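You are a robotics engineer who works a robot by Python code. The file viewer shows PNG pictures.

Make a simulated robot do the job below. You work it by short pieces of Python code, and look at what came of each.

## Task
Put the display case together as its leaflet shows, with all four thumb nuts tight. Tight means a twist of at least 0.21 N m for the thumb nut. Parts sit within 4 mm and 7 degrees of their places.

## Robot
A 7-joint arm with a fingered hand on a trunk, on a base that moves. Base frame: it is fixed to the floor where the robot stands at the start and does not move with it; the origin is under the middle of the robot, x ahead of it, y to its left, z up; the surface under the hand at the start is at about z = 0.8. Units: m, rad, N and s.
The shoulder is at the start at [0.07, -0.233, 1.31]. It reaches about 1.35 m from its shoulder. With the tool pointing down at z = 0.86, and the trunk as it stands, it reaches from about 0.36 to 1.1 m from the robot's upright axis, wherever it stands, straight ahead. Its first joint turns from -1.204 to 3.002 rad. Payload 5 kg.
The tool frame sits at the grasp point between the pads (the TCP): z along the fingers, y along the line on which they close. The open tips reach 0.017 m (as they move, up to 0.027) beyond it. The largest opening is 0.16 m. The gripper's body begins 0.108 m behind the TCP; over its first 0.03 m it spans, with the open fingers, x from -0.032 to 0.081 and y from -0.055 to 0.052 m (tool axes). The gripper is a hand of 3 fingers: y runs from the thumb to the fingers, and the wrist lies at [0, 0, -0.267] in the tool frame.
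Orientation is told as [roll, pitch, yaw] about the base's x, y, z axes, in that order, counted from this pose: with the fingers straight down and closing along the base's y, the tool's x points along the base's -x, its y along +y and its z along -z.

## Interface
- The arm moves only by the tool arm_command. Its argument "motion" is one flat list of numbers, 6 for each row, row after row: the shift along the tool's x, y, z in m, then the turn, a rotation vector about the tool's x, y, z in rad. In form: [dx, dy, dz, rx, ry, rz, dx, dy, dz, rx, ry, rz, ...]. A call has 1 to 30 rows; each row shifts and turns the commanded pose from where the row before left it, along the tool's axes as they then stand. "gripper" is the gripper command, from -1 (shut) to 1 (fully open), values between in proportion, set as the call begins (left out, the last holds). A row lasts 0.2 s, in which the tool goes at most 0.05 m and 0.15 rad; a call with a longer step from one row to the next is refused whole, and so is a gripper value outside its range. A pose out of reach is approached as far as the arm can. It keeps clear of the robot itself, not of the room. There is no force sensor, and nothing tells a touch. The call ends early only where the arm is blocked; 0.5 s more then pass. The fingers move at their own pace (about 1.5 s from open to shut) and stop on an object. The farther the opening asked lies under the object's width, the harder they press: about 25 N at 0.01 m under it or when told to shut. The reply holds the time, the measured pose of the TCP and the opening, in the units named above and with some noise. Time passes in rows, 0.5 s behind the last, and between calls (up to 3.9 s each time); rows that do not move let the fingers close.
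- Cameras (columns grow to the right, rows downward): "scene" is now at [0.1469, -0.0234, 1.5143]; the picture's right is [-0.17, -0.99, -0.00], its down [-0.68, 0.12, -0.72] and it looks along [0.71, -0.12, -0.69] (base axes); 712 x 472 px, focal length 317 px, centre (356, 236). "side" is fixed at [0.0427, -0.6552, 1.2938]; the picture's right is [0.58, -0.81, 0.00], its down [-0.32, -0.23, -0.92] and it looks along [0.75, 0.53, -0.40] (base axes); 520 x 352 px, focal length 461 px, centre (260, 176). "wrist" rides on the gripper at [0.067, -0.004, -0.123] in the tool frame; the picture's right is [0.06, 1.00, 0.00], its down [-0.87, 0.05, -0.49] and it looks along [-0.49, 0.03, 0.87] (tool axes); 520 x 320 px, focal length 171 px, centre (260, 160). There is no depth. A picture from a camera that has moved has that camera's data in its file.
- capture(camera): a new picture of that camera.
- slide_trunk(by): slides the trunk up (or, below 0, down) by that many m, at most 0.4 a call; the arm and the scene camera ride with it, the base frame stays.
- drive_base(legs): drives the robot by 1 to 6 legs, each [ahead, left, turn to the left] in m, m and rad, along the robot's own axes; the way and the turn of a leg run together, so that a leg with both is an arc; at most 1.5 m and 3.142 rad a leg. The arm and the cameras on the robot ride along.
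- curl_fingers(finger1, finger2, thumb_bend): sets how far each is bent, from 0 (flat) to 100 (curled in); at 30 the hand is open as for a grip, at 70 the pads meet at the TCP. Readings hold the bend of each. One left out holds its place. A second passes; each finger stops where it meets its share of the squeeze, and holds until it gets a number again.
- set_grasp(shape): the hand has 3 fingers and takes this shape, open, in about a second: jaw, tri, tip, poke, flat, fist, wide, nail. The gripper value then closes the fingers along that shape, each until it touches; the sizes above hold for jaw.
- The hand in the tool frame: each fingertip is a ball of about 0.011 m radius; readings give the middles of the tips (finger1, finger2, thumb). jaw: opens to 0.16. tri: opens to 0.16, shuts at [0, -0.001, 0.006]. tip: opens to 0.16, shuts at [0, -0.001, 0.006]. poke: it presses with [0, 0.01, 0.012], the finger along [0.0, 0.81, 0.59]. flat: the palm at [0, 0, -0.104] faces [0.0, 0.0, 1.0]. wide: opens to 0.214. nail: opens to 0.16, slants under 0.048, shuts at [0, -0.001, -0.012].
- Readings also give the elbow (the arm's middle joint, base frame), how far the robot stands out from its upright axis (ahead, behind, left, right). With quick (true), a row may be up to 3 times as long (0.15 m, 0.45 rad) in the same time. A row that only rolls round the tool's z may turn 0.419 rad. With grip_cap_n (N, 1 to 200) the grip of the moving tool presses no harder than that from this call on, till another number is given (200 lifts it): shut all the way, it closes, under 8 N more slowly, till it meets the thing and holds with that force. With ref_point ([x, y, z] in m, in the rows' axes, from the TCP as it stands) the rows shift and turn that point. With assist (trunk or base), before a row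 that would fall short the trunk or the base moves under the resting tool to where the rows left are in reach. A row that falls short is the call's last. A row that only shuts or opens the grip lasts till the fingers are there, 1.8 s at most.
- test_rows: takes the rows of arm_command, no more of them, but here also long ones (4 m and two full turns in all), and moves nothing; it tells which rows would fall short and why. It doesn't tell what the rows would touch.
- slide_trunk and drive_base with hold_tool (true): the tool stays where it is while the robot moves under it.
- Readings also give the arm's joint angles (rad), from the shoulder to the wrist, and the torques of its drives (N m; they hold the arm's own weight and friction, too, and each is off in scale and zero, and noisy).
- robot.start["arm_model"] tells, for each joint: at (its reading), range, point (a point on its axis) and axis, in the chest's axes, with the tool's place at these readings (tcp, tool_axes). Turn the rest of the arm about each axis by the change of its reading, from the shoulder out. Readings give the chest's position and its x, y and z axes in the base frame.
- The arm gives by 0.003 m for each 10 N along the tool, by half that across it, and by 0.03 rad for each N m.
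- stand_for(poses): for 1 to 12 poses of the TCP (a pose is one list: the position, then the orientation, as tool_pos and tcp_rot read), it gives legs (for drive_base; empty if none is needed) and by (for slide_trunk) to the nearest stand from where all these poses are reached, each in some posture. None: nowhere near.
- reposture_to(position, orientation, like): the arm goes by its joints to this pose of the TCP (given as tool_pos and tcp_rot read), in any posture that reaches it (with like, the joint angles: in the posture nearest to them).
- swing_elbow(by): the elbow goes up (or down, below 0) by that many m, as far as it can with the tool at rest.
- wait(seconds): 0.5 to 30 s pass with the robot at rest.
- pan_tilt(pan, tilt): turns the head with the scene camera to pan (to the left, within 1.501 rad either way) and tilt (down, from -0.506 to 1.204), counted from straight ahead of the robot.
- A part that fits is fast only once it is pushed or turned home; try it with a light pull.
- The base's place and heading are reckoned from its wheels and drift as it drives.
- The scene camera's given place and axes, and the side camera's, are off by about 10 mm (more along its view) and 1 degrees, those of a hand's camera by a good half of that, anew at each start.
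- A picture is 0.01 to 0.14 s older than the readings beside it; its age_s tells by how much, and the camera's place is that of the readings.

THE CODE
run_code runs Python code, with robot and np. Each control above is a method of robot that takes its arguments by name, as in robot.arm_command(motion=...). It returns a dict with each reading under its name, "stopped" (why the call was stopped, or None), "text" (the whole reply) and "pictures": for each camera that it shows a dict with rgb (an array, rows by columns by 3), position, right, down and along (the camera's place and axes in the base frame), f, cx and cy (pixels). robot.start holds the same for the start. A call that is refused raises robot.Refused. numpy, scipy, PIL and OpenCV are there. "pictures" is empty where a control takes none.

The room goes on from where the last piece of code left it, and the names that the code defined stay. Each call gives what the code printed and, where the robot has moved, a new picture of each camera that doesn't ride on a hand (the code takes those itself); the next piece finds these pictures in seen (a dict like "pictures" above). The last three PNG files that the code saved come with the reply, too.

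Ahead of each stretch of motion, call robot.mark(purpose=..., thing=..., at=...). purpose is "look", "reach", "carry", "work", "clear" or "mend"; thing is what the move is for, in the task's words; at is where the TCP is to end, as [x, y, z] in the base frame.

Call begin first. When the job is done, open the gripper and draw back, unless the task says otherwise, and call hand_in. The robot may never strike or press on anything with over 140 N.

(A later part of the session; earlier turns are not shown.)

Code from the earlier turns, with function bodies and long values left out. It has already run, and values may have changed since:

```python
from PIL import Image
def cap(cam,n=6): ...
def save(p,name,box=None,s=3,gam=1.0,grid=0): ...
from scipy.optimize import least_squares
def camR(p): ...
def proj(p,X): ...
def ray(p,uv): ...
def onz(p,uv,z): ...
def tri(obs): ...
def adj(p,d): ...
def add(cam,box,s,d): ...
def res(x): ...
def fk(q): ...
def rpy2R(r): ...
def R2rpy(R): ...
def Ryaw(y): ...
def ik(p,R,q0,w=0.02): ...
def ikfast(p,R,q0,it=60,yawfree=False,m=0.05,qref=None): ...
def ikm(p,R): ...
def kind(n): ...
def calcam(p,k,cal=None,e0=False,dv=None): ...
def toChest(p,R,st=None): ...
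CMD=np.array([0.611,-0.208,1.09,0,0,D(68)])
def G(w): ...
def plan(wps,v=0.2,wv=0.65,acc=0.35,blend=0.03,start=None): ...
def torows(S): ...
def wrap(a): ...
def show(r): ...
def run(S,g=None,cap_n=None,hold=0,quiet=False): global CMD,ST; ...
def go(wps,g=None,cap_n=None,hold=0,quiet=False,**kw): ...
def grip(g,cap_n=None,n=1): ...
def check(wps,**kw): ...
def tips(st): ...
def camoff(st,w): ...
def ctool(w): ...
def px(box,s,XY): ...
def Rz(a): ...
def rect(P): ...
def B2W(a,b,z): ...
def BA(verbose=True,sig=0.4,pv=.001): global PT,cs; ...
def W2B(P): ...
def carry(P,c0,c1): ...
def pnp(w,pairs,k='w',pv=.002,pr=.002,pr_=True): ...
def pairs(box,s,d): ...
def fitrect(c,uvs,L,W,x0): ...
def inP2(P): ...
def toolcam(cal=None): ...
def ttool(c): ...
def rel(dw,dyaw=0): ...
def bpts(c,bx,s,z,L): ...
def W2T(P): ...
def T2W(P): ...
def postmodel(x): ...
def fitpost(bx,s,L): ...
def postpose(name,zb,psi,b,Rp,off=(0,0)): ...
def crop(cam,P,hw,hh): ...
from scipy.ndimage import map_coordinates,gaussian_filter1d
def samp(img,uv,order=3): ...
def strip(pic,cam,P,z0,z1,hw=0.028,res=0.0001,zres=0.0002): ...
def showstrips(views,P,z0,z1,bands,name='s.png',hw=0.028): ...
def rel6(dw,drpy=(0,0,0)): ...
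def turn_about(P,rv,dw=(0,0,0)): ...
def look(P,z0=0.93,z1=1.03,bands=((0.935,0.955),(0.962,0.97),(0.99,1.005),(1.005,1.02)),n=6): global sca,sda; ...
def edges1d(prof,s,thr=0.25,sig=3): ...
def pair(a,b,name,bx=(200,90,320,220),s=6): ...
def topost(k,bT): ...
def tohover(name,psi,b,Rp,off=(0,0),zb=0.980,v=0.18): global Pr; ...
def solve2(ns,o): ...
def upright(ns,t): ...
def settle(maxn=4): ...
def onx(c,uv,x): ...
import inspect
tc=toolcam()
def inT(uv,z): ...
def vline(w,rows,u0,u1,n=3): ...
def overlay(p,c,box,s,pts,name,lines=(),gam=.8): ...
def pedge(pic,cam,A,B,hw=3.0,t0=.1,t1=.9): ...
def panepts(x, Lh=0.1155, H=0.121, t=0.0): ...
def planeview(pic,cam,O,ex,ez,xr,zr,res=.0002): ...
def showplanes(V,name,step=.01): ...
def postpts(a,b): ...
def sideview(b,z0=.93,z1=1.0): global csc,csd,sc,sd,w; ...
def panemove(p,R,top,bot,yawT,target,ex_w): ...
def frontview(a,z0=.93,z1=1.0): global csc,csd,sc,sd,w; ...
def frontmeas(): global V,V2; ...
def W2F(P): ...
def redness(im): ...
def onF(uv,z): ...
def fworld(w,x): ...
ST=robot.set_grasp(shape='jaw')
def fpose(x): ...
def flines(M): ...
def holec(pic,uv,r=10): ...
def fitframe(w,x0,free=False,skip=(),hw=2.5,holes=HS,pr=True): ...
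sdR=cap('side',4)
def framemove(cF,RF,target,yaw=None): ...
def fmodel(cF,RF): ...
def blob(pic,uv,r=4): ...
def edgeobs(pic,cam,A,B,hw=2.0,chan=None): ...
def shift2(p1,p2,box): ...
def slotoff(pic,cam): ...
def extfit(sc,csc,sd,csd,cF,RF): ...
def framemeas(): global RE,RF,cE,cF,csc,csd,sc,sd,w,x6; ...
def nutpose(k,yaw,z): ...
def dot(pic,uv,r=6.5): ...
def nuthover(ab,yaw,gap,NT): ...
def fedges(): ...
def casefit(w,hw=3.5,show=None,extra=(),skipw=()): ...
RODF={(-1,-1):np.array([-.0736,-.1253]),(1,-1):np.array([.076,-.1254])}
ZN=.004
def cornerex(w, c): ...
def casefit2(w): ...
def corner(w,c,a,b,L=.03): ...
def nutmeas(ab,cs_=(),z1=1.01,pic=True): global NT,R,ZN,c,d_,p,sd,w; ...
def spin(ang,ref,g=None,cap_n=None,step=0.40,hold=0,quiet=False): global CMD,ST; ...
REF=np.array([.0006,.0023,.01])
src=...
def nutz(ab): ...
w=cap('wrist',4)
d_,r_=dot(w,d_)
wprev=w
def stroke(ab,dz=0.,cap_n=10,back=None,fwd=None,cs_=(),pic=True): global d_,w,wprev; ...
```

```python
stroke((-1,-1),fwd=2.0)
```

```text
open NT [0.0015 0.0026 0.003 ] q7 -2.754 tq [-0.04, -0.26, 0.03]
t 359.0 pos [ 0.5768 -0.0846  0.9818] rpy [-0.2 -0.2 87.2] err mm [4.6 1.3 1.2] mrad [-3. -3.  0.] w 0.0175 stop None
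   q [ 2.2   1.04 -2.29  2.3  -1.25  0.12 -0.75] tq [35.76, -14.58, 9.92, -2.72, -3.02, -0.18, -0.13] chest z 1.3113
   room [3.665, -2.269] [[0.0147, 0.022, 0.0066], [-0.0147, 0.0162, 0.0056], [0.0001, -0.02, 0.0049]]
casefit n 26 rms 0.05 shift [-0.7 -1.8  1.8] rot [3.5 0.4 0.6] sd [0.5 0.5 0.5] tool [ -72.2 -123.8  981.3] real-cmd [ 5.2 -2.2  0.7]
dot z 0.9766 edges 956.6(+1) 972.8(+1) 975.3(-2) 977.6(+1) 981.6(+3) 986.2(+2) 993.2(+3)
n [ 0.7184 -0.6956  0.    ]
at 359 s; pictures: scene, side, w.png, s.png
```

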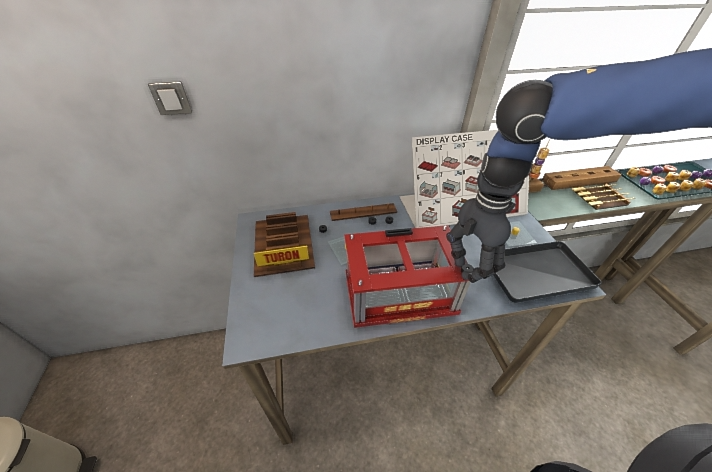

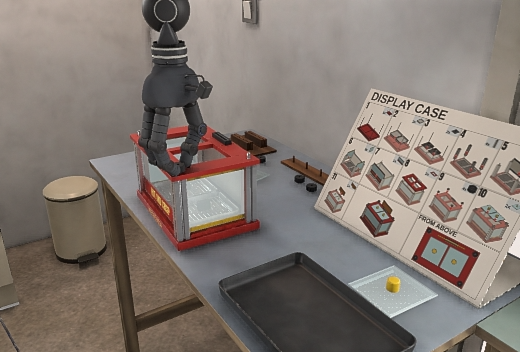

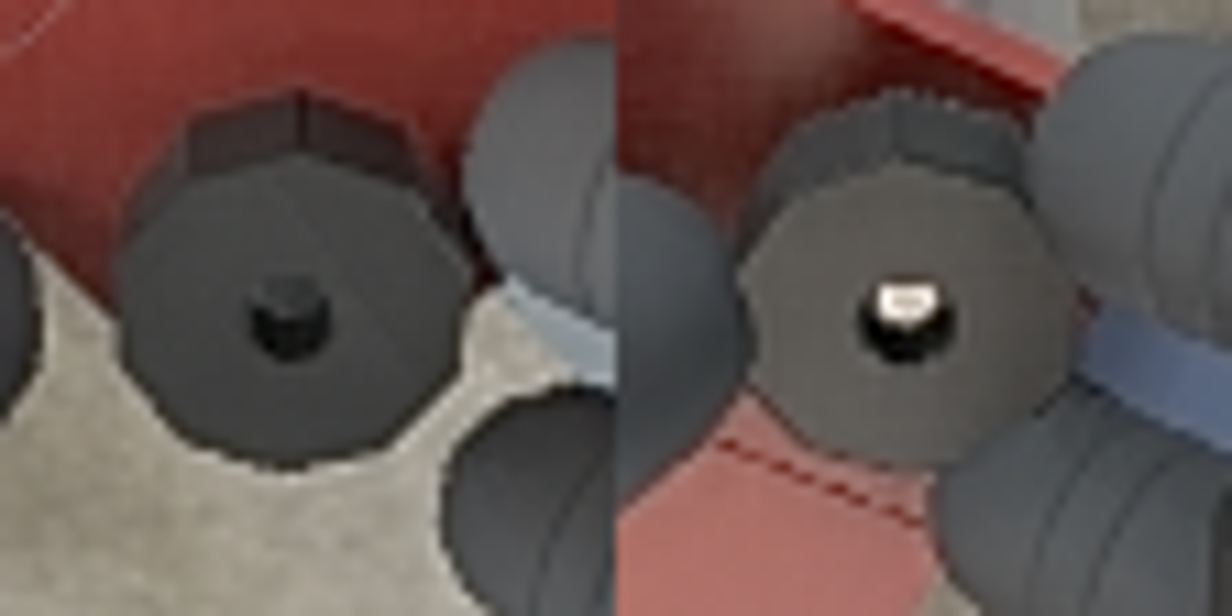

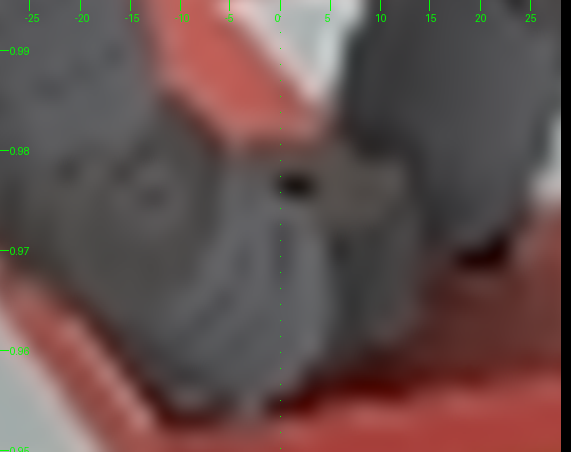

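```python
sd=cap('side',6);print('case shift px',shift2(sdR,sd,(172,232,262,252)),shift2(sdR,sd,(140,180,178,235)))
d_,r_=dot(w,d_);print(d_,r_)
def nutc(w,uv0):
    """nut centre from the rim of its hole, whatever the rod inside looks like"""
    uv=np.array(uv0,float);th=np.linspace(0,2*np.pi,48,endpoint=False);rr=np.arange(2.2,6.5,.05)
    for it in range(3):
        a=samp(w['rgb'],uv+rr[None,:,None]*np.stack([np.cos(th),.87*np.sin(th)],-1)[:,None,:],1).mean(-1);top=np.median(a[:,-12:]);P=[]
        for k in range(48):
            if a[k].min()>.6*top: continue
            i=np.where(a[k]<.6*top)[0].max()
            if i<len(rr)-2: P.append(uv+rr[i]*np.array([np.cos(th[k]),.87*np.sin(th[k])]))
        P=np.array(P);o=least_squares(lambda x:np.hypot(P[:,0]-x[0],(P[:,1]-x[1])/.87)-4.0,uv,loss='soft_l1',f_scale=.2);uv=o.x
    return uv
dd=nutc(w,(258.5,157));print(dd,inT(dd,.0048),nutc(wprev,(258.5,157)))
Rc=rpy2R(CMD[3:]);go([rel(Rc@np.array([-.0015,-.001,0]))],v=0.01)
```

```text
case shift px [-0.0105  0.0211] [0.0033 0.0764]
[258.5027 158.6434] 2.9181480987216375
[258.4318 157.6809] [0.0011 0.0026 0.0048] [258.4181 157.3901]
t 359.6 pos [ 0.5769 -0.0856  0.9802] rpy [-0.2 -0.1 87.2] err mm [ 3.6 -1.1 -0.4] mrad [-3. -1.  0.] w 0.0175 stop None
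   q [ 2.2   1.03 -2.29  2.3  -1.25  0.12 -0.75] tq [34.83, -14.88, 9.97, -1.61, -0.92, 0.8, 0.09] chest z 1.3105
at 360 s; pictures: scene, side
```

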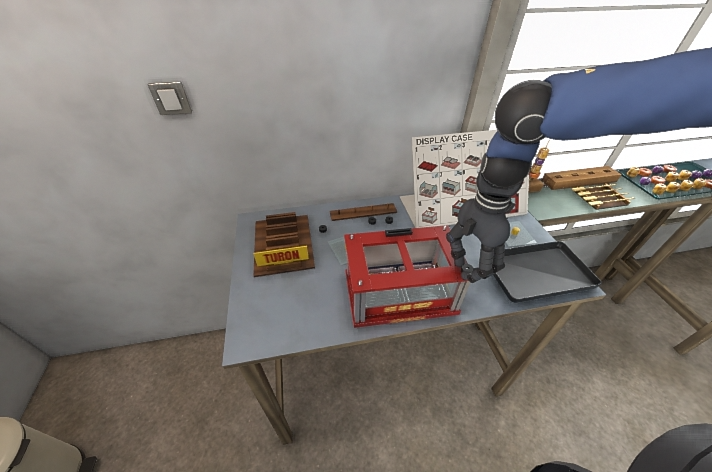

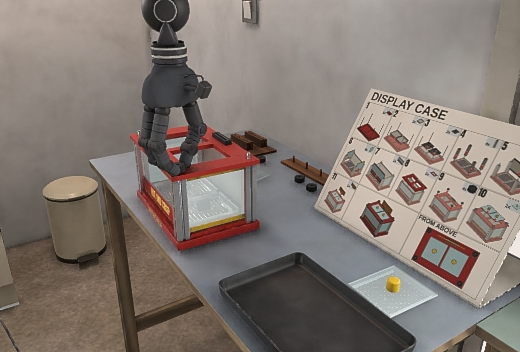

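```python
import inspect
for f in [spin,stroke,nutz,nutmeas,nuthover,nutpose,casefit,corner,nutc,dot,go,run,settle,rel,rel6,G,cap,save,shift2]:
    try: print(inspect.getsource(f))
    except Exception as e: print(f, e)
print(CMD, REF, RODF, ZN)
print({k:v for k,v in ST.items() if k not in('pictures','text')})
```

```text
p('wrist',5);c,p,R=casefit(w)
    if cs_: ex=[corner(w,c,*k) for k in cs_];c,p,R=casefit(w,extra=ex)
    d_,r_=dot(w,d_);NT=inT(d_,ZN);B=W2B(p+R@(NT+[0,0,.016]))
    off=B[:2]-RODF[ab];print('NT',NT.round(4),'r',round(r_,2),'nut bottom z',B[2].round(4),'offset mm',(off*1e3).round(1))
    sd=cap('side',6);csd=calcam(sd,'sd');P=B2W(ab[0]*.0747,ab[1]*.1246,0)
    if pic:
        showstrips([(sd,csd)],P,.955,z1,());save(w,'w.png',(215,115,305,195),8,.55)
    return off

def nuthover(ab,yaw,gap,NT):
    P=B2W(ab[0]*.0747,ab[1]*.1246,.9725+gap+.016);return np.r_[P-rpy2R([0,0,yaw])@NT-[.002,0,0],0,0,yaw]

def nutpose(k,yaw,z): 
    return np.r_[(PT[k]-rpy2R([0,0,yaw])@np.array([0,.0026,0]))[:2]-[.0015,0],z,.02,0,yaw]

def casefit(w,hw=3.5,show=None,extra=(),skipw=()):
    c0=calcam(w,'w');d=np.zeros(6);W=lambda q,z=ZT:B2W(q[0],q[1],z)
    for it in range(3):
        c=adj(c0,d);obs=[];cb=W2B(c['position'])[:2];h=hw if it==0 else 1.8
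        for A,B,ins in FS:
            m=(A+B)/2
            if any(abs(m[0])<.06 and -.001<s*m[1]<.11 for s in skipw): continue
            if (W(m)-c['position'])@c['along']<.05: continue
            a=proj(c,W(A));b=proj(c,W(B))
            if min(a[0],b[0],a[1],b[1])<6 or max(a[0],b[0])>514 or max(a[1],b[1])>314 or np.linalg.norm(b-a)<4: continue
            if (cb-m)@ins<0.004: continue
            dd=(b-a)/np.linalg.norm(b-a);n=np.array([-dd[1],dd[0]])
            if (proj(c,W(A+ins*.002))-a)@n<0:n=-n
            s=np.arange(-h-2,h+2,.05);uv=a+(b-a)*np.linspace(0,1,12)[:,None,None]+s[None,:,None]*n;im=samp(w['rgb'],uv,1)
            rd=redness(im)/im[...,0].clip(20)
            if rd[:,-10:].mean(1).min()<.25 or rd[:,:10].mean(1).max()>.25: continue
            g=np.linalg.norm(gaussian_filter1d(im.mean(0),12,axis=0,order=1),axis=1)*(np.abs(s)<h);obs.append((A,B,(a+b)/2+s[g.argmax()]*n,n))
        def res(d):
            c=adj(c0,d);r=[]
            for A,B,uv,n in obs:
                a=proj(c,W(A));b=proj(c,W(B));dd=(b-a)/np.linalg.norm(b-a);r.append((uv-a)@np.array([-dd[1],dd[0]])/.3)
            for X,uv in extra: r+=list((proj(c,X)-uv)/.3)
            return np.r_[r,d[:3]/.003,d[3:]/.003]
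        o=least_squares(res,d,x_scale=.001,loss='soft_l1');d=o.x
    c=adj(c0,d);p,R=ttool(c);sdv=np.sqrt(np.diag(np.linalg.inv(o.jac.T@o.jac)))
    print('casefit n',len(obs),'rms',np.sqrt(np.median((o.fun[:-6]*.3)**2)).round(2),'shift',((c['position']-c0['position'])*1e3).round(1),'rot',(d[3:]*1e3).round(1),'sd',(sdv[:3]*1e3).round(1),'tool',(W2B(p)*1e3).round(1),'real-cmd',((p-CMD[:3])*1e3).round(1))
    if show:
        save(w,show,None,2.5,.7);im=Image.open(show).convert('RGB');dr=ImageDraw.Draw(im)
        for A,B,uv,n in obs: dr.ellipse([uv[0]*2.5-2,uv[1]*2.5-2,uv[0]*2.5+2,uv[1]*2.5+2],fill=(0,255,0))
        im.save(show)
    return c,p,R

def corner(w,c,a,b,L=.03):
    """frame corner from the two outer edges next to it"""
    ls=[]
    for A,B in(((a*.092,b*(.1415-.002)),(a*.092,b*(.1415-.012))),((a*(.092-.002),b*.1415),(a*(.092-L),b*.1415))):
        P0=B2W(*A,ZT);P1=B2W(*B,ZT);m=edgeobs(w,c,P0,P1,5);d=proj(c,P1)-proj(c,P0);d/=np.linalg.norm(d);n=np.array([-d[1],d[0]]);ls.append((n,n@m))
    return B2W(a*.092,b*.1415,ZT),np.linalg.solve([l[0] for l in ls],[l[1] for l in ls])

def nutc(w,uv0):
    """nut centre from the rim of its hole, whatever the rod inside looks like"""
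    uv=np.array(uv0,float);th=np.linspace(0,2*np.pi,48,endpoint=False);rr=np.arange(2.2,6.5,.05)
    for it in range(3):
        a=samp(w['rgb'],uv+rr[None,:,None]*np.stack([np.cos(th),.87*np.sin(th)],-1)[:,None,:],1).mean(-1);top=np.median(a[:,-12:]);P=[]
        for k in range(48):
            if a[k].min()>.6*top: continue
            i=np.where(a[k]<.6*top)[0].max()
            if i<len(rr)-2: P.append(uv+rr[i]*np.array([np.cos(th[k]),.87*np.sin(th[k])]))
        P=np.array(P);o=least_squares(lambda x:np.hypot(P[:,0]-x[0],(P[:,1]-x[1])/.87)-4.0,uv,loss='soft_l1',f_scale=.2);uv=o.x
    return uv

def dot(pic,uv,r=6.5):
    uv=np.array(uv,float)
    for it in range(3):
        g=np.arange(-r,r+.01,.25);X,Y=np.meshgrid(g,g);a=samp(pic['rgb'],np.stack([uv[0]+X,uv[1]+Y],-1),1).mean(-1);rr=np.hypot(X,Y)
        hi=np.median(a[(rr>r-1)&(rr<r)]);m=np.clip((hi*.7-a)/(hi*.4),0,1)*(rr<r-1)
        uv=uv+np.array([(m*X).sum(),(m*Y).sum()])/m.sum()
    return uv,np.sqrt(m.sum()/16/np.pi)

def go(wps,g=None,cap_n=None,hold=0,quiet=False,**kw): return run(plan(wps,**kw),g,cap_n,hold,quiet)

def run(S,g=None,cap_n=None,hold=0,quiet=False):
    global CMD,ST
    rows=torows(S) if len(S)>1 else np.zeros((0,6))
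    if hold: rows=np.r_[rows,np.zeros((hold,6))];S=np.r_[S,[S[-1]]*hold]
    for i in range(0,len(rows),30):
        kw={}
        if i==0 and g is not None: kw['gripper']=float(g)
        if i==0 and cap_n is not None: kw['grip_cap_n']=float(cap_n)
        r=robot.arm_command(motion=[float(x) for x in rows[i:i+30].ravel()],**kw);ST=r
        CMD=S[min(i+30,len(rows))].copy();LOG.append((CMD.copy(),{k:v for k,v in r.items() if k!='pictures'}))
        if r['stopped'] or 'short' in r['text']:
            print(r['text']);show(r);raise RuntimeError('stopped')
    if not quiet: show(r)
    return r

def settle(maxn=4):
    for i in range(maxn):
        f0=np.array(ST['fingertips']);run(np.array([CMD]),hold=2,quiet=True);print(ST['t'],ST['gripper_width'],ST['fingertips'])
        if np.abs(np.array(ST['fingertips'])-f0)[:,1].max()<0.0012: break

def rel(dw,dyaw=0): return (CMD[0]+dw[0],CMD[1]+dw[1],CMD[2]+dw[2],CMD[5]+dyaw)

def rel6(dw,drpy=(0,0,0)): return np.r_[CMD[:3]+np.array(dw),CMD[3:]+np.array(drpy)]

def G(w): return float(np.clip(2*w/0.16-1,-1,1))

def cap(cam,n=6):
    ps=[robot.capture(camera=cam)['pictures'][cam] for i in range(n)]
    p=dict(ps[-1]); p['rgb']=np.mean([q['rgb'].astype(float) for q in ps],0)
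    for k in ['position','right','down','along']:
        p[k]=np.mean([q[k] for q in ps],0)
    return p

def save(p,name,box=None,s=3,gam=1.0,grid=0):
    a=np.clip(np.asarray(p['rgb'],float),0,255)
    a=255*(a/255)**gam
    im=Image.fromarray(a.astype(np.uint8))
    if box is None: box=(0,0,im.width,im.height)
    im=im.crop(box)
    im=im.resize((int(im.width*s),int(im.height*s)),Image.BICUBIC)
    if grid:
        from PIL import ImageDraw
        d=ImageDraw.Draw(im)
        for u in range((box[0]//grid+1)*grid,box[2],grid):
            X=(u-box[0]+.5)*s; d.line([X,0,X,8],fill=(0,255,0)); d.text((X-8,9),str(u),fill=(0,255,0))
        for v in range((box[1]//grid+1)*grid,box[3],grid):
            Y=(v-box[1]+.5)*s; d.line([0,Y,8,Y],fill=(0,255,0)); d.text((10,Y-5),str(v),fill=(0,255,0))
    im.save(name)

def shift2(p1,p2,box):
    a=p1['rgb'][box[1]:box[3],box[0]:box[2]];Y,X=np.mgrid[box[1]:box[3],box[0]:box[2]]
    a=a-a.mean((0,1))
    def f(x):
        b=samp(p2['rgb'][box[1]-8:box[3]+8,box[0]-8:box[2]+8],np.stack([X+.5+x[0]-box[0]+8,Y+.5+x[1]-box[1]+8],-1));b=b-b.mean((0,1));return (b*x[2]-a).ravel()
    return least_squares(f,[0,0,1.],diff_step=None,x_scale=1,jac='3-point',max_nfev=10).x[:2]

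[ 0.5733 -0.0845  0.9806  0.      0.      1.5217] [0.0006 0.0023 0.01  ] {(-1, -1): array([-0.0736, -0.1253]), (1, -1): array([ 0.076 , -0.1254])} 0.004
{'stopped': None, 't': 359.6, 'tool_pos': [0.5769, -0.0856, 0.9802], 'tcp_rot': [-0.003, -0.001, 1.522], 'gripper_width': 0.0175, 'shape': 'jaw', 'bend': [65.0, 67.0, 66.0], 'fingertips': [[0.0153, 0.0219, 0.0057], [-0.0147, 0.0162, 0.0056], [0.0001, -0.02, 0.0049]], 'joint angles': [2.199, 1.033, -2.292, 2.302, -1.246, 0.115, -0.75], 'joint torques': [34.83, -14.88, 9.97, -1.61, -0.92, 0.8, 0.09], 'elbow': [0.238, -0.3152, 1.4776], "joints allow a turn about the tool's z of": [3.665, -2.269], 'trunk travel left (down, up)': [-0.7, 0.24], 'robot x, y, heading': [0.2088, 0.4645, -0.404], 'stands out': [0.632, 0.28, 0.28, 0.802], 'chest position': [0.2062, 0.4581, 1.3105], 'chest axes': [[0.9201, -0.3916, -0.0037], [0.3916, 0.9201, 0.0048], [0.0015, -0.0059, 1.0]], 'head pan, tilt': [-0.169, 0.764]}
at 360 s; pictures: none, as the robot has not moved
```

```python
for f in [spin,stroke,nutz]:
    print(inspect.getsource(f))
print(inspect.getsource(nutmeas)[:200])
w=cap('wrist',5);save(w,'w.png',(190,100,330,210),6,.6,10)
sd=cap('side',5);save(sd,'sd.png',None,2,.8)
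save(w,'w2.png',None,2,.7)
```

```text
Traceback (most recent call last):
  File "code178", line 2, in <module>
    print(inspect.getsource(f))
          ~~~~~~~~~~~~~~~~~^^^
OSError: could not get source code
at 360 s; pictures: none, as the robot has not moved
```

```python
import dis
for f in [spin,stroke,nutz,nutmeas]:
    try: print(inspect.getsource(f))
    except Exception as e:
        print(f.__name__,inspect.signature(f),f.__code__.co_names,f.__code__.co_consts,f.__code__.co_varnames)
dis.dis(spin)
w=cap('wrist',5);save(w,'w.png',(190,100,330,210),6,.6,10)
sd=cap('side',5);save(sd,'sd.png',None,2,.8)
save(w,'w2.png',None,2,.7)
```

```text
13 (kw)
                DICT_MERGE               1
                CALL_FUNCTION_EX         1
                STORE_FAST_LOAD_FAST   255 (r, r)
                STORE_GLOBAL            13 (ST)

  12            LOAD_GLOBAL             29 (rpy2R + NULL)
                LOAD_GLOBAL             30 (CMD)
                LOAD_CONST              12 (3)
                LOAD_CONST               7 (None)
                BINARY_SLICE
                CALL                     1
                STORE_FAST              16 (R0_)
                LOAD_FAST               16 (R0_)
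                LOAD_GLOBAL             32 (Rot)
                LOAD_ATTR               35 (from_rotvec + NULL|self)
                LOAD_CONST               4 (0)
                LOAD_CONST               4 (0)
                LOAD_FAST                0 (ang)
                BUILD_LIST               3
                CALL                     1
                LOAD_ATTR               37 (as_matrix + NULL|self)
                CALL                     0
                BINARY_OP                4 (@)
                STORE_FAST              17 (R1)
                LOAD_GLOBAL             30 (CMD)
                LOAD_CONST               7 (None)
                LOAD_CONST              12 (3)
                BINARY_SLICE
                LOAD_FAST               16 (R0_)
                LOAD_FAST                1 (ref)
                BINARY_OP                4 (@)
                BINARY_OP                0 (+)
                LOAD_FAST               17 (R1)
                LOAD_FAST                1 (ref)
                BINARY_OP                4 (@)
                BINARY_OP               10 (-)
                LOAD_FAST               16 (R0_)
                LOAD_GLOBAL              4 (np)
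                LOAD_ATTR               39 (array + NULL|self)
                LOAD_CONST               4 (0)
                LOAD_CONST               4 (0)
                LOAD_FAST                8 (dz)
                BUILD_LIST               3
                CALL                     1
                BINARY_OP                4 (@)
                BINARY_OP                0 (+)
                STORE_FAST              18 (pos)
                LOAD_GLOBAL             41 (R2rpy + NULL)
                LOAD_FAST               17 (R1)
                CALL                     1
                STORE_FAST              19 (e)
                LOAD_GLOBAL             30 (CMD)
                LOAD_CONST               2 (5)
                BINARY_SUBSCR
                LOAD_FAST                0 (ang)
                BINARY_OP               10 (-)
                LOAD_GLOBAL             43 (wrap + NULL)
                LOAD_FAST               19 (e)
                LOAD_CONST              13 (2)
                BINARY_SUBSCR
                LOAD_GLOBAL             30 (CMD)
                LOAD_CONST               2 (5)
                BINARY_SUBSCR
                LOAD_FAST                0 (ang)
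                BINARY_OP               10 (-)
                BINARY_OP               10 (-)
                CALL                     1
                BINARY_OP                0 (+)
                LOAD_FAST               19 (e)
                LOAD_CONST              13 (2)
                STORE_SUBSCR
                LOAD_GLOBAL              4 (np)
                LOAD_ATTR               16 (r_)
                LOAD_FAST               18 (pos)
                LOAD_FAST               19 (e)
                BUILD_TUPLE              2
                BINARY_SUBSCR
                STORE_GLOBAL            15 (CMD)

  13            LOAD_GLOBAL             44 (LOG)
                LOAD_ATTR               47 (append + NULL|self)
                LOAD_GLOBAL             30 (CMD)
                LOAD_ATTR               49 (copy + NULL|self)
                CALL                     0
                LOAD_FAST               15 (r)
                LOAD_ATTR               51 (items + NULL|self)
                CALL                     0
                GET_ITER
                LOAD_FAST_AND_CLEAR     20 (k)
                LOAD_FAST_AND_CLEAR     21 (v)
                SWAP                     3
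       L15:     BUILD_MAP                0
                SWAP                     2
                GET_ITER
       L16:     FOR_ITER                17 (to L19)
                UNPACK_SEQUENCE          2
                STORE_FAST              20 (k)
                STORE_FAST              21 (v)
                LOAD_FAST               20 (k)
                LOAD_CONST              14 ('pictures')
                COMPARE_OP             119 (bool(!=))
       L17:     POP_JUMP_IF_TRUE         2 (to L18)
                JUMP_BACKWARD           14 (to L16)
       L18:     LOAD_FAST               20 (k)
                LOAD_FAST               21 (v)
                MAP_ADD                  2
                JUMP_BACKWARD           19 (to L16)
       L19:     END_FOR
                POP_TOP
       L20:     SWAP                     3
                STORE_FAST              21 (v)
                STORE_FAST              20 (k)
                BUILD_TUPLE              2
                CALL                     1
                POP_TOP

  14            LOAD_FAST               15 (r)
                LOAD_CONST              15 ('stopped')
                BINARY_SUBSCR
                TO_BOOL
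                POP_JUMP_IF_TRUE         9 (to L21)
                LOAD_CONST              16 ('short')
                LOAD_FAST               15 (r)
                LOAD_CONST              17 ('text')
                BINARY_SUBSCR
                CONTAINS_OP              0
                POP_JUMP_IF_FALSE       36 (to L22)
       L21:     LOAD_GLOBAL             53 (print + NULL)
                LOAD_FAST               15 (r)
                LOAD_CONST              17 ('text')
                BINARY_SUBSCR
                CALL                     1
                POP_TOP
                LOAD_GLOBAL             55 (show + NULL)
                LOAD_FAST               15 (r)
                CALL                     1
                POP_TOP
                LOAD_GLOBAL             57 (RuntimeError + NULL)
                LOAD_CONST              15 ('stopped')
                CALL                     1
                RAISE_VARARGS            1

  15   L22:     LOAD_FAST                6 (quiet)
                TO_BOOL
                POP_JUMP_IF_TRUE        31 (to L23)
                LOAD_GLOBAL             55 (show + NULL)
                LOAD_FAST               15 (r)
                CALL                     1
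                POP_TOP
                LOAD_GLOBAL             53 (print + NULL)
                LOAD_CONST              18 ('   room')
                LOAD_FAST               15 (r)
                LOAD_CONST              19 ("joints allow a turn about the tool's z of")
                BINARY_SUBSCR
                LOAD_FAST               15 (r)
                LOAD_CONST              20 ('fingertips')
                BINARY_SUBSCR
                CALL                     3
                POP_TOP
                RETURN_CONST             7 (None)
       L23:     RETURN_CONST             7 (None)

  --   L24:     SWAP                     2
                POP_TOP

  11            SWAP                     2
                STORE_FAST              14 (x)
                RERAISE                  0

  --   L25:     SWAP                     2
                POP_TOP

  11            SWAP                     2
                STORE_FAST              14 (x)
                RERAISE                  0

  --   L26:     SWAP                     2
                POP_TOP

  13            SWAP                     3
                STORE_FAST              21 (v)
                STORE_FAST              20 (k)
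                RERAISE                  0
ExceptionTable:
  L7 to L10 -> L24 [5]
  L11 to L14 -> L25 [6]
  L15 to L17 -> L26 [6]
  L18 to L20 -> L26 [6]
at 360 s; pictures: w.png, sd.png, w2.png
```

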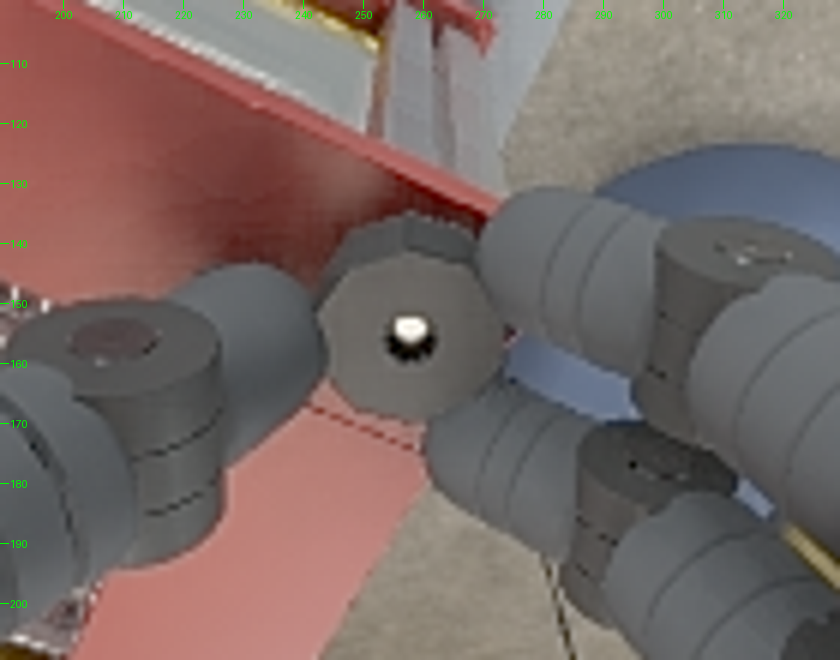

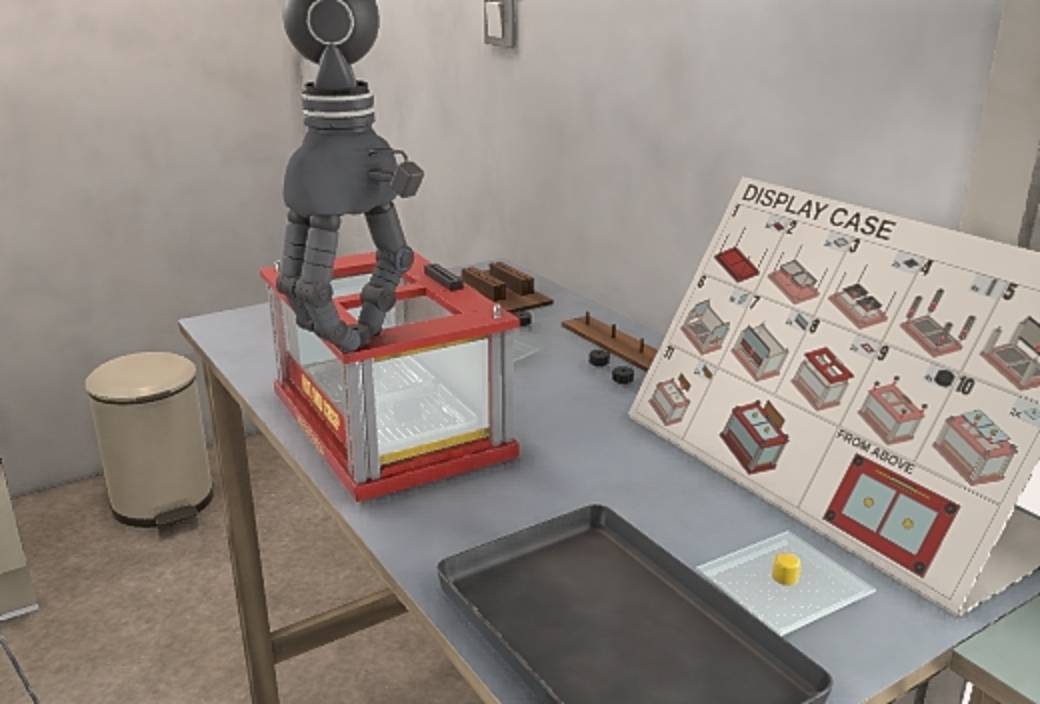

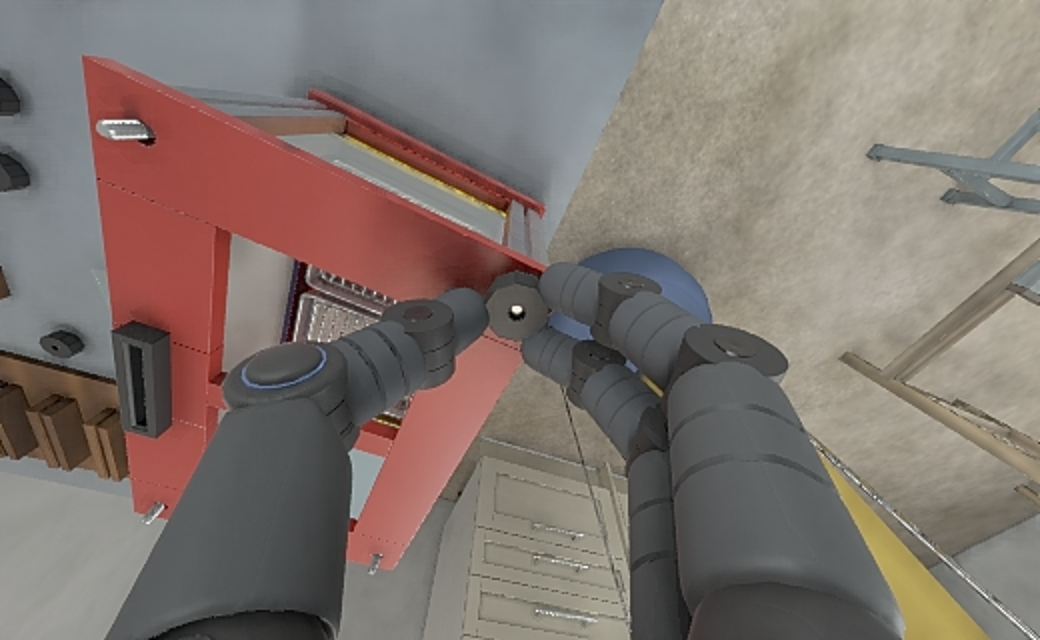

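```python
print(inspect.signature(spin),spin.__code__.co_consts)
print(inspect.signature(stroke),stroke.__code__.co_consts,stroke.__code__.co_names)
def phase(w,NT=None,show=None):
    """turn of the 12-gon in the hand, degrees mod 30"""
    if NT is None:
        uv=nutc(w,(257.5,155.5));NT=inT(uv,ZN)
    ph=np.arange(0,30,.5);sc=[]
    g=w['rgb'].mean(-1)
    def pts(p,dr):
        P=[]
        for k in range(12):
            a0=np.radians(p+30*k);a1=a0+np.pi/6
            for s in np.linspace(.05,.95,7):
                q=(1-s)*np.array([np.cos(a0),np.sin(a0)])+s*np.array([np.cos(a1),np.sin(a1)])
                n=np.array([np.cos(a0+np.pi/12),np.sin(a0+np.pi/12)])
                P.append(np.r_[NT[:2]+q*.0135+n*dr,NT[2]])
        return np.array(P)
    return NT
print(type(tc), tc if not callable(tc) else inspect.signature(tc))
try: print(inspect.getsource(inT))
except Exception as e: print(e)
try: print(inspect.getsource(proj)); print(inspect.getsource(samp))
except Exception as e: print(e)
w0=w
```

```text
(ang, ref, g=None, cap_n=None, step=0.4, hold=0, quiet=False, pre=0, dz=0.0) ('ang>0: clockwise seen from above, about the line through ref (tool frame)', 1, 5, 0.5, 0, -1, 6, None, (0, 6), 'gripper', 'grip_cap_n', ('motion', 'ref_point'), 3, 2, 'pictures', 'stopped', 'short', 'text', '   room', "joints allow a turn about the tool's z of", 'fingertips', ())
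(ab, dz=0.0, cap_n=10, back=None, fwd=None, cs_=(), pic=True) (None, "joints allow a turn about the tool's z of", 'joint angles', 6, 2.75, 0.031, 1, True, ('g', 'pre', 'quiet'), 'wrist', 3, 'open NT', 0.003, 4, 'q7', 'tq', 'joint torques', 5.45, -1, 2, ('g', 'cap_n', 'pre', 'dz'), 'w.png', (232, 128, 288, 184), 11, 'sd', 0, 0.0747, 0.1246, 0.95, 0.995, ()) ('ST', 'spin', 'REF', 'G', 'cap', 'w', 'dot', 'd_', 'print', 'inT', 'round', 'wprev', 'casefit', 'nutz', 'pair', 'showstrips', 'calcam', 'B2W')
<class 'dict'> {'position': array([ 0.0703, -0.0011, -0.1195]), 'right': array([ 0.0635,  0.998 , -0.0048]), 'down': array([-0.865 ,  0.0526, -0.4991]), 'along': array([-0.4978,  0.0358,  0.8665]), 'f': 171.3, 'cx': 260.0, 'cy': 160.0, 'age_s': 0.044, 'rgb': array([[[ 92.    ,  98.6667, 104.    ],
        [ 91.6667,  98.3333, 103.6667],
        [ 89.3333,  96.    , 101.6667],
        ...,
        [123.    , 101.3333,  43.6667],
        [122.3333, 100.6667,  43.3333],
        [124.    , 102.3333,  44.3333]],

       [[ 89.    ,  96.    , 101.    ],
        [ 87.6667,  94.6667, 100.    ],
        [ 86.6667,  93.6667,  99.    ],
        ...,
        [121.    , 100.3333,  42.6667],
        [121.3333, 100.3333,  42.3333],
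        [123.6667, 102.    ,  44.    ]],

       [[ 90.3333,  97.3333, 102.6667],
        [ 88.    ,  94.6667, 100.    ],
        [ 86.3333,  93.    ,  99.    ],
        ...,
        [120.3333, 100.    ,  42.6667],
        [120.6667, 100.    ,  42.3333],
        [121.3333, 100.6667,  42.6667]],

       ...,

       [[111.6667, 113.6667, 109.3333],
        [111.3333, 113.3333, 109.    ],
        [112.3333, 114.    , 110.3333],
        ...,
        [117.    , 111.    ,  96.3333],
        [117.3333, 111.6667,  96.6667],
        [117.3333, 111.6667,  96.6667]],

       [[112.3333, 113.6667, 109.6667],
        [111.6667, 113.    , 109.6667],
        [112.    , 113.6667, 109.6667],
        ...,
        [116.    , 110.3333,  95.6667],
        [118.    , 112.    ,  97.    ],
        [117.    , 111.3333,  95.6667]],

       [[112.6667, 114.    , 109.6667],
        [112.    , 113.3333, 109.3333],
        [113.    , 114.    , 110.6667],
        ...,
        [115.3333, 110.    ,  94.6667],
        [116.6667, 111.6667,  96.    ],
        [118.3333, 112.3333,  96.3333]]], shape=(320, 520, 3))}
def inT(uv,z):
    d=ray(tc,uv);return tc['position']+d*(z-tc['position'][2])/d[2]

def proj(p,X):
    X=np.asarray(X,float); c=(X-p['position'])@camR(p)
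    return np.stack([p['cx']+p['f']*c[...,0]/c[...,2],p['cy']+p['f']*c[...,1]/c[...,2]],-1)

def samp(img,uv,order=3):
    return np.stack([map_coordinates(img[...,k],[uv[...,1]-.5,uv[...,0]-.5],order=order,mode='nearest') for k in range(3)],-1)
at 360 s; pictures: none, as the robot has not moved
```

```python
def phase(w,zn=None):
    """turn of the 12-gon in the hand (deg mod 30), from its top rim"""
    uv=nutc(w,(257.5,155.5));NT=inT(uv,ZN if zn is None else zn)
    th=np.radians(np.arange(0,360,2.));rr=np.arange(.0115,.0155,.00005)
    P=NT+np.stack([rr[None]*np.cos(th)[:,None],rr[None]*np.sin(th)[:,None],0*rr[None]*th[:,None]],-1)
    a=samp(w['rgb'],proj(tc,P),3);g=np.linalg.norm(gaussian_filter1d(a,4,axis=1,order=1),axis=2)
    g=g/(g.max(1,keepdims=True)+.15)
    best=[]
    for p in np.arange(0,30,.5):
        m=[]
        base=np.cos(np.pi/12)/np.cos((th-np.radians(p))%(np.pi/6)-np.pi/12)
        def f(x):
            r=x[0]*base+x[1]*np.cos(th)+x[2]*np.sin(th);return map_coordinates(g,[np.arange(len(th)),(r-rr[0])/.00005],order=1,mode='nearest').mean()
        m=max((f((R_,dx,dy)),R_,dx,dy) for R_ in np.arange(.0131,.0141,.0001) for dx in(-.0002,0,.0002) for dy in(-.0002,0,.0002))
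        best.append((m[0],p)+m[1:])
    b=max(best);return b[1],round(b[0]-min(best)[0],3),NT.round(4),round(b[2],4)
def rect(w,NT,S=260):
    g=np.linspace(-.02,.02,S);X,Y=np.meshgrid(g,g);P=NT+np.stack([-Y,X,0*X],-1)
    return (255*(samp(w['rgb'],proj(tc,P),3).clip(0,255)/160).clip(0,1)**.8).astype(np.uint8)
print(phase(w0))
REF=np.array([.002,.0026,.01])
robot.mark(purpose='work',thing='front right thumb nut',at=[float(x) for x in CMD[:3]])
ims=[rect(w0,phase(w0)[2])]
for i in range(3):
    spin(1.1,REF,quiet=True);w=cap('wrist',4);ph=phase(w);ims.append(rect(w,ph[2]))
    print(ST['t'],ST['joint angles'][6],ST['joint torques'],ST['fingertips'],ST['tcp_rot'],ph)
    if abs(ST['joint torques'][6])>.3: break
Image.fromarray(np.concatenate(ims,1)).save('r.png')
```

```text
(np.float64(19.0), np.float64(0.05), array([0.0022, 0.0026, 0.004 ]), np.float64(0.0137))
360.6 0.349 [35.13, -13.85, 10.73, 0.02, 0.84, 1.47, -0.15] [[0.0155, 0.0215, 0.0058], [-0.0147, 0.0162, 0.0056], [0.0001, -0.02, 0.0049]] [-0.003, 0.002, 0.414] (np.float64(22.0), np.float64(0.042), array([0.002 , 0.0024, 0.004 ]), np.float64(0.0138))
361.5 1.438 [36.17, -16.63, 12.42, -0.53, 1.23, 1.5, 0.11] [[0.0155, 0.0215, 0.0058], [-0.0147, 0.0162, 0.0056], [0.0001, -0.02, 0.0049]] [-0.003, -0.006, -0.678] (np.float64(18.0), np.float64(0.025), array([0.0016, 0.0025, 0.004 ]), np.float64(0.0131))
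362.6 2.536 [37.68, -15.14, 12.96, -2.94, 0.66, -0.3, 0.13] [[0.0155, 0.0215, 0.0058], [-0.0153, 0.0191, 0.0058], [0.0001, -0.0195, 0.0046]] [0.0, -0.001, -1.776] (np.float64(18.5), np.float64(0.063), array([0.0009, 0.0032, 0.004 ]), np.float64(0.0136))
at 363 s; pictures: scene, side, r.png
```

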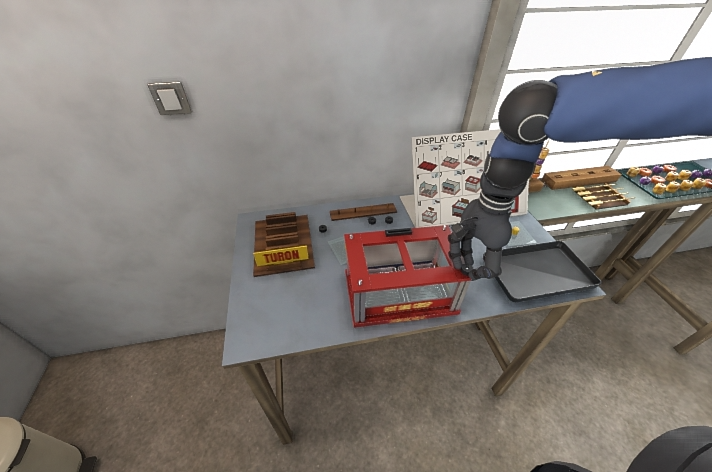

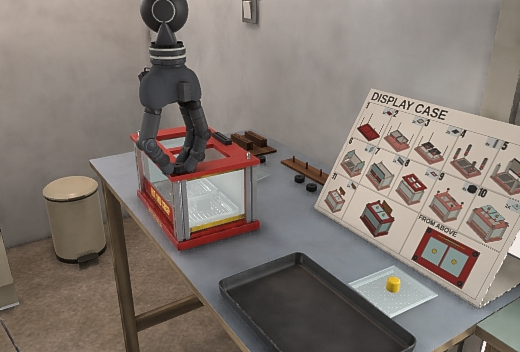

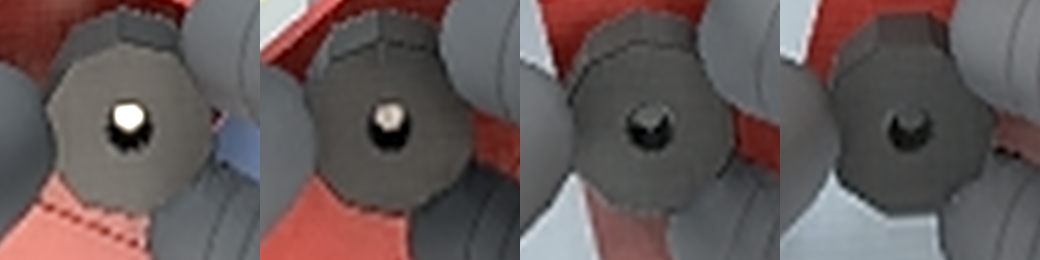

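```python
for i in range(8):
    r=robot.capture(camera='wrist');print(r.get('t'),r.get('joint torques'),r.get('joint angles'),r.get('tcp_rot'))
print(r['text'])
sd=cap('side',5);print(shift2(sdR,sd,(172,232,262,252)))
print(CMD)
```

```text
None None None None
None None None None
None None None None
None None None None
None None None None
None None None None
None None None None
None None None None
taken
[0.0196 0.0135]
[ 0.5676 -0.0878  0.9806  0.      0.     -1.7783]
at 363 s; pictures: none, as the robot has not moved
```

```python
REF=np.array([.0016,.0026,.01])
spin(-1.6,REF,g=G(.031),pre=1,quiet=True)
w=cap('wrist',8);ph=phase(w);print(ST['t'],ST['joint angles'][6],ST['joint torques'],ST['fingertips'],ST['tcp_rot'],ph)
wA=w;yA=ST['tcp_rot'][2]
Image.fromarray(rect(w,ph[2],600)).save('r.png')
```

```text
365.0 0.93 [36.79, -16.36, 11.59, -2.98, 0.13, -0.22, 0.03] [[0.0149, 0.027, 0.006], [-0.0149, 0.0265, 0.006], [0.0, -0.0284, 0.0048]] [0.002, -0.004, -0.172] (np.float64(11.5), np.float64(0.028), array([0.0006, 0.0006, 0.004 ]), np.float64(0.0137))
at 365 s; pictures: scene, side, r.png
```

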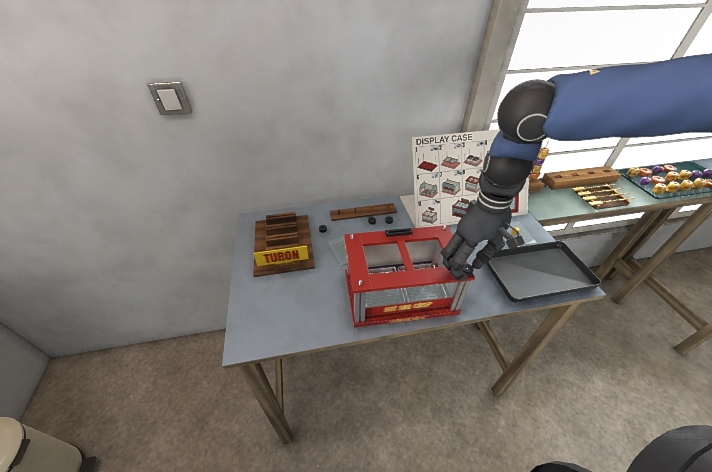

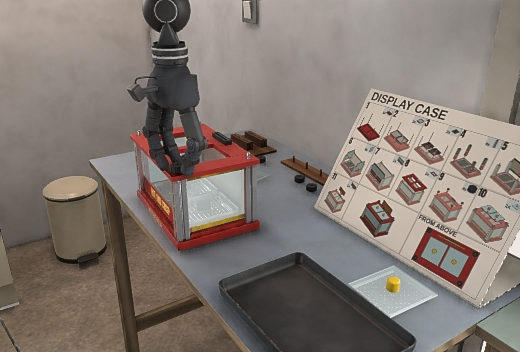

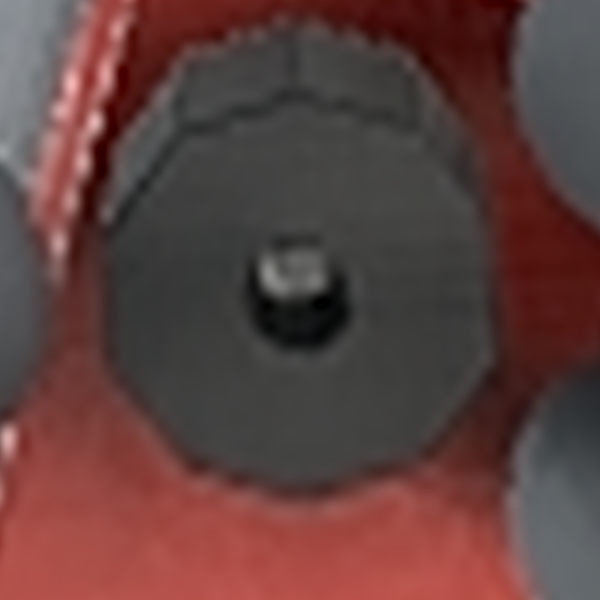

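```python
def phase(w,zn=None,N=10):
    """turn of the ten-sided nut in the hand (deg mod 36), from its top rim"""
    uv=nutc(w,UV0);NT=inT(uv,ZN if zn is None else zn)
    th=np.radians(np.arange(0,360,2.));rr=np.arange(.0115,.0155,.00005)
    P=NT+np.stack([rr[None]*np.cos(th)[:,None],rr[None]*np.sin(th)[:,None],0*rr[None]*th[:,None]],-1)
    a=samp(w['rgb'],proj(tc,P),3);g=np.linalg.norm(gaussian_filter1d(a,4,axis=1,order=1),axis=2)
    g=g/(g.max(1,keepdims=True)+.15);best=[]
    for p in np.arange(0,360/N,1.):
        base=np.cos(np.pi/N)/np.cos((th-np.radians(p))%(2*np.pi/N)-np.pi/N)
        def f(x):
            r=x[0]*base+x[1]*np.cos(th)+x[2]*np.sin(th);return map_coordinates(g,[np.arange(len(th)),(r-rr[0])/.00005],order=1,mode='nearest').mean()
        m=max((f((R_,dx,dy)),R_,dx,dy) for R_ in np.arange(.0133,.0140,.0001) for dx in(-.0002,0,.0002) for dy in(-.0002,0,.0002))
        best.append((m[0],p)+m[1:])
    b=max(best);return float(b[1]),round(float(b[0]-min(best)[0]),3),NT.round(4),round(float(b[2]),4)
UV0=(257,155.5)
def rep(ims=None):
    w=cap('wrist',6);ph=phase(w)
    print(ST['t'],'q7',ST['joint angles'][6],ST['joint torques'][3:],np.array(ST['fingertips'])[:,:2].tolist(),'yaw',round(np.degrees(ST['tcp_rot'][2]),1),ph,'world',round((ph[0]-np.degrees(ST['tcp_rot'][2]))%36,1))
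    if ims is not None: ims.append(rect(w,ph[2]))
    return ph
ims=[];print(phase(w0));rep(ims)
REF=np.array([.0015,.0007,.01])
spin(.4,REF,g=-1,cap_n=18,pre=2,quiet=True);rep(ims)
spin(.4,REF,quiet=True);rep(ims)
Image.fromarray(np.concatenate(ims,1)).save('r.png')
sd=cap('side',5);print(shift2(sdR,sd,(172,232,262,252)))
```

```text
(33.0, 0.136, array([0.0022, 0.0026, 0.004 ]), 0.0138)
365.0 q7 0.93 [-2.98, 0.13, -0.22, 0.03] [[0.0149, 0.027], [-0.0149, 0.0265], [0.0, -0.0284]] yaw -9.9 (0.0, 0.105, array([0.0006, 0.0006, 0.004 ]), 0.0138) world 9.9
366.6 q7 1.328 [-3.1, -0.17, -0.05, 0.19] [[0.0149, 0.0184], [-0.0153, 0.0151], [-0.0004, -0.0209]] yaw -32.8 (14.0, 0.058, array([0.0008, 0.0006, 0.004 ]), 0.0133) world 10.8
367.3 q7 1.724 [-3.13, -0.86, -0.42, 0.21] [[0.0149, 0.0184], [-0.0153, 0.0151], [-0.0004, -0.0209]] yaw -55.7 (11.0, 0.073, array([0.0006, 0.0011, 0.004 ]), 0.0134) world 30.7
[0.0167 0.0151]
at 367 s; pictures: scene, side, r.png
```

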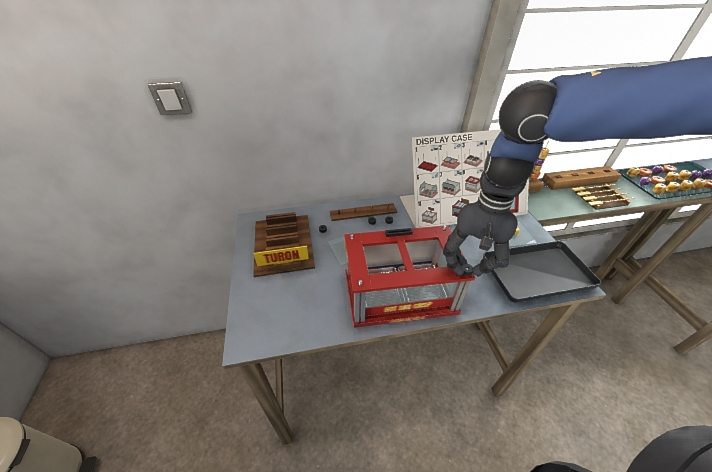

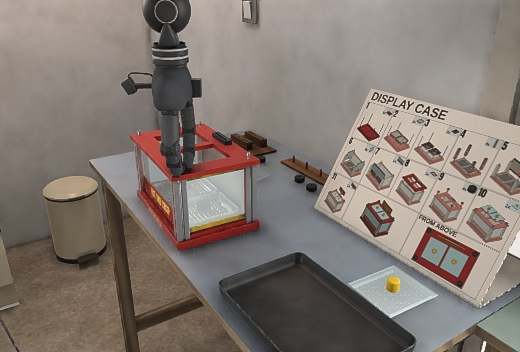

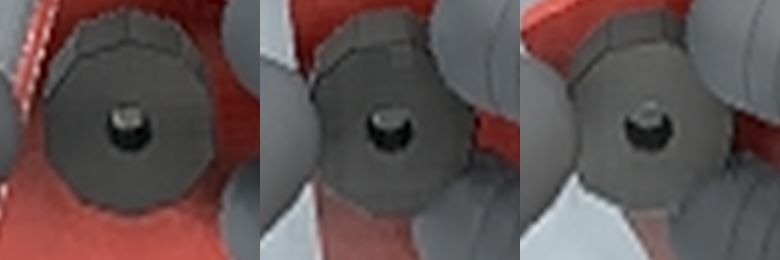

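```python
ims=[]
for i in range(2):
    spin(.4,REF,quiet=True);rep(ims)
    if ST['joint torques'][6]>.5: break
Image.fromarray(np.concatenate(ims,1)).save('r.png')
sd=cap('side',5);print(shift2(sdR,sd,(172,232,262,252)))
```

```text
368.0 q7 2.126 [-2.92, -1.42, -0.16, 0.29] [[0.0149, 0.0184], [-0.0153, 0.0151], [-0.0004, -0.0209]] yaw -78.8 (9.0, 0.125, array([0.0008, 0.001 , 0.004 ]), 0.0135) world 15.8
368.6 q7 2.524 [-3.58, -1.3, -0.45, 0.49] [[0.0149, 0.0184], [-0.0153, 0.0151], [-0.0004, -0.0209]] yaw -101.3 (5.0, 0.083, array([0.0008, 0.0009, 0.004 ]), 0.0138) world 34.3
[-0.0168 -0.0329]
at 369 s; pictures: scene, side, r.png
```

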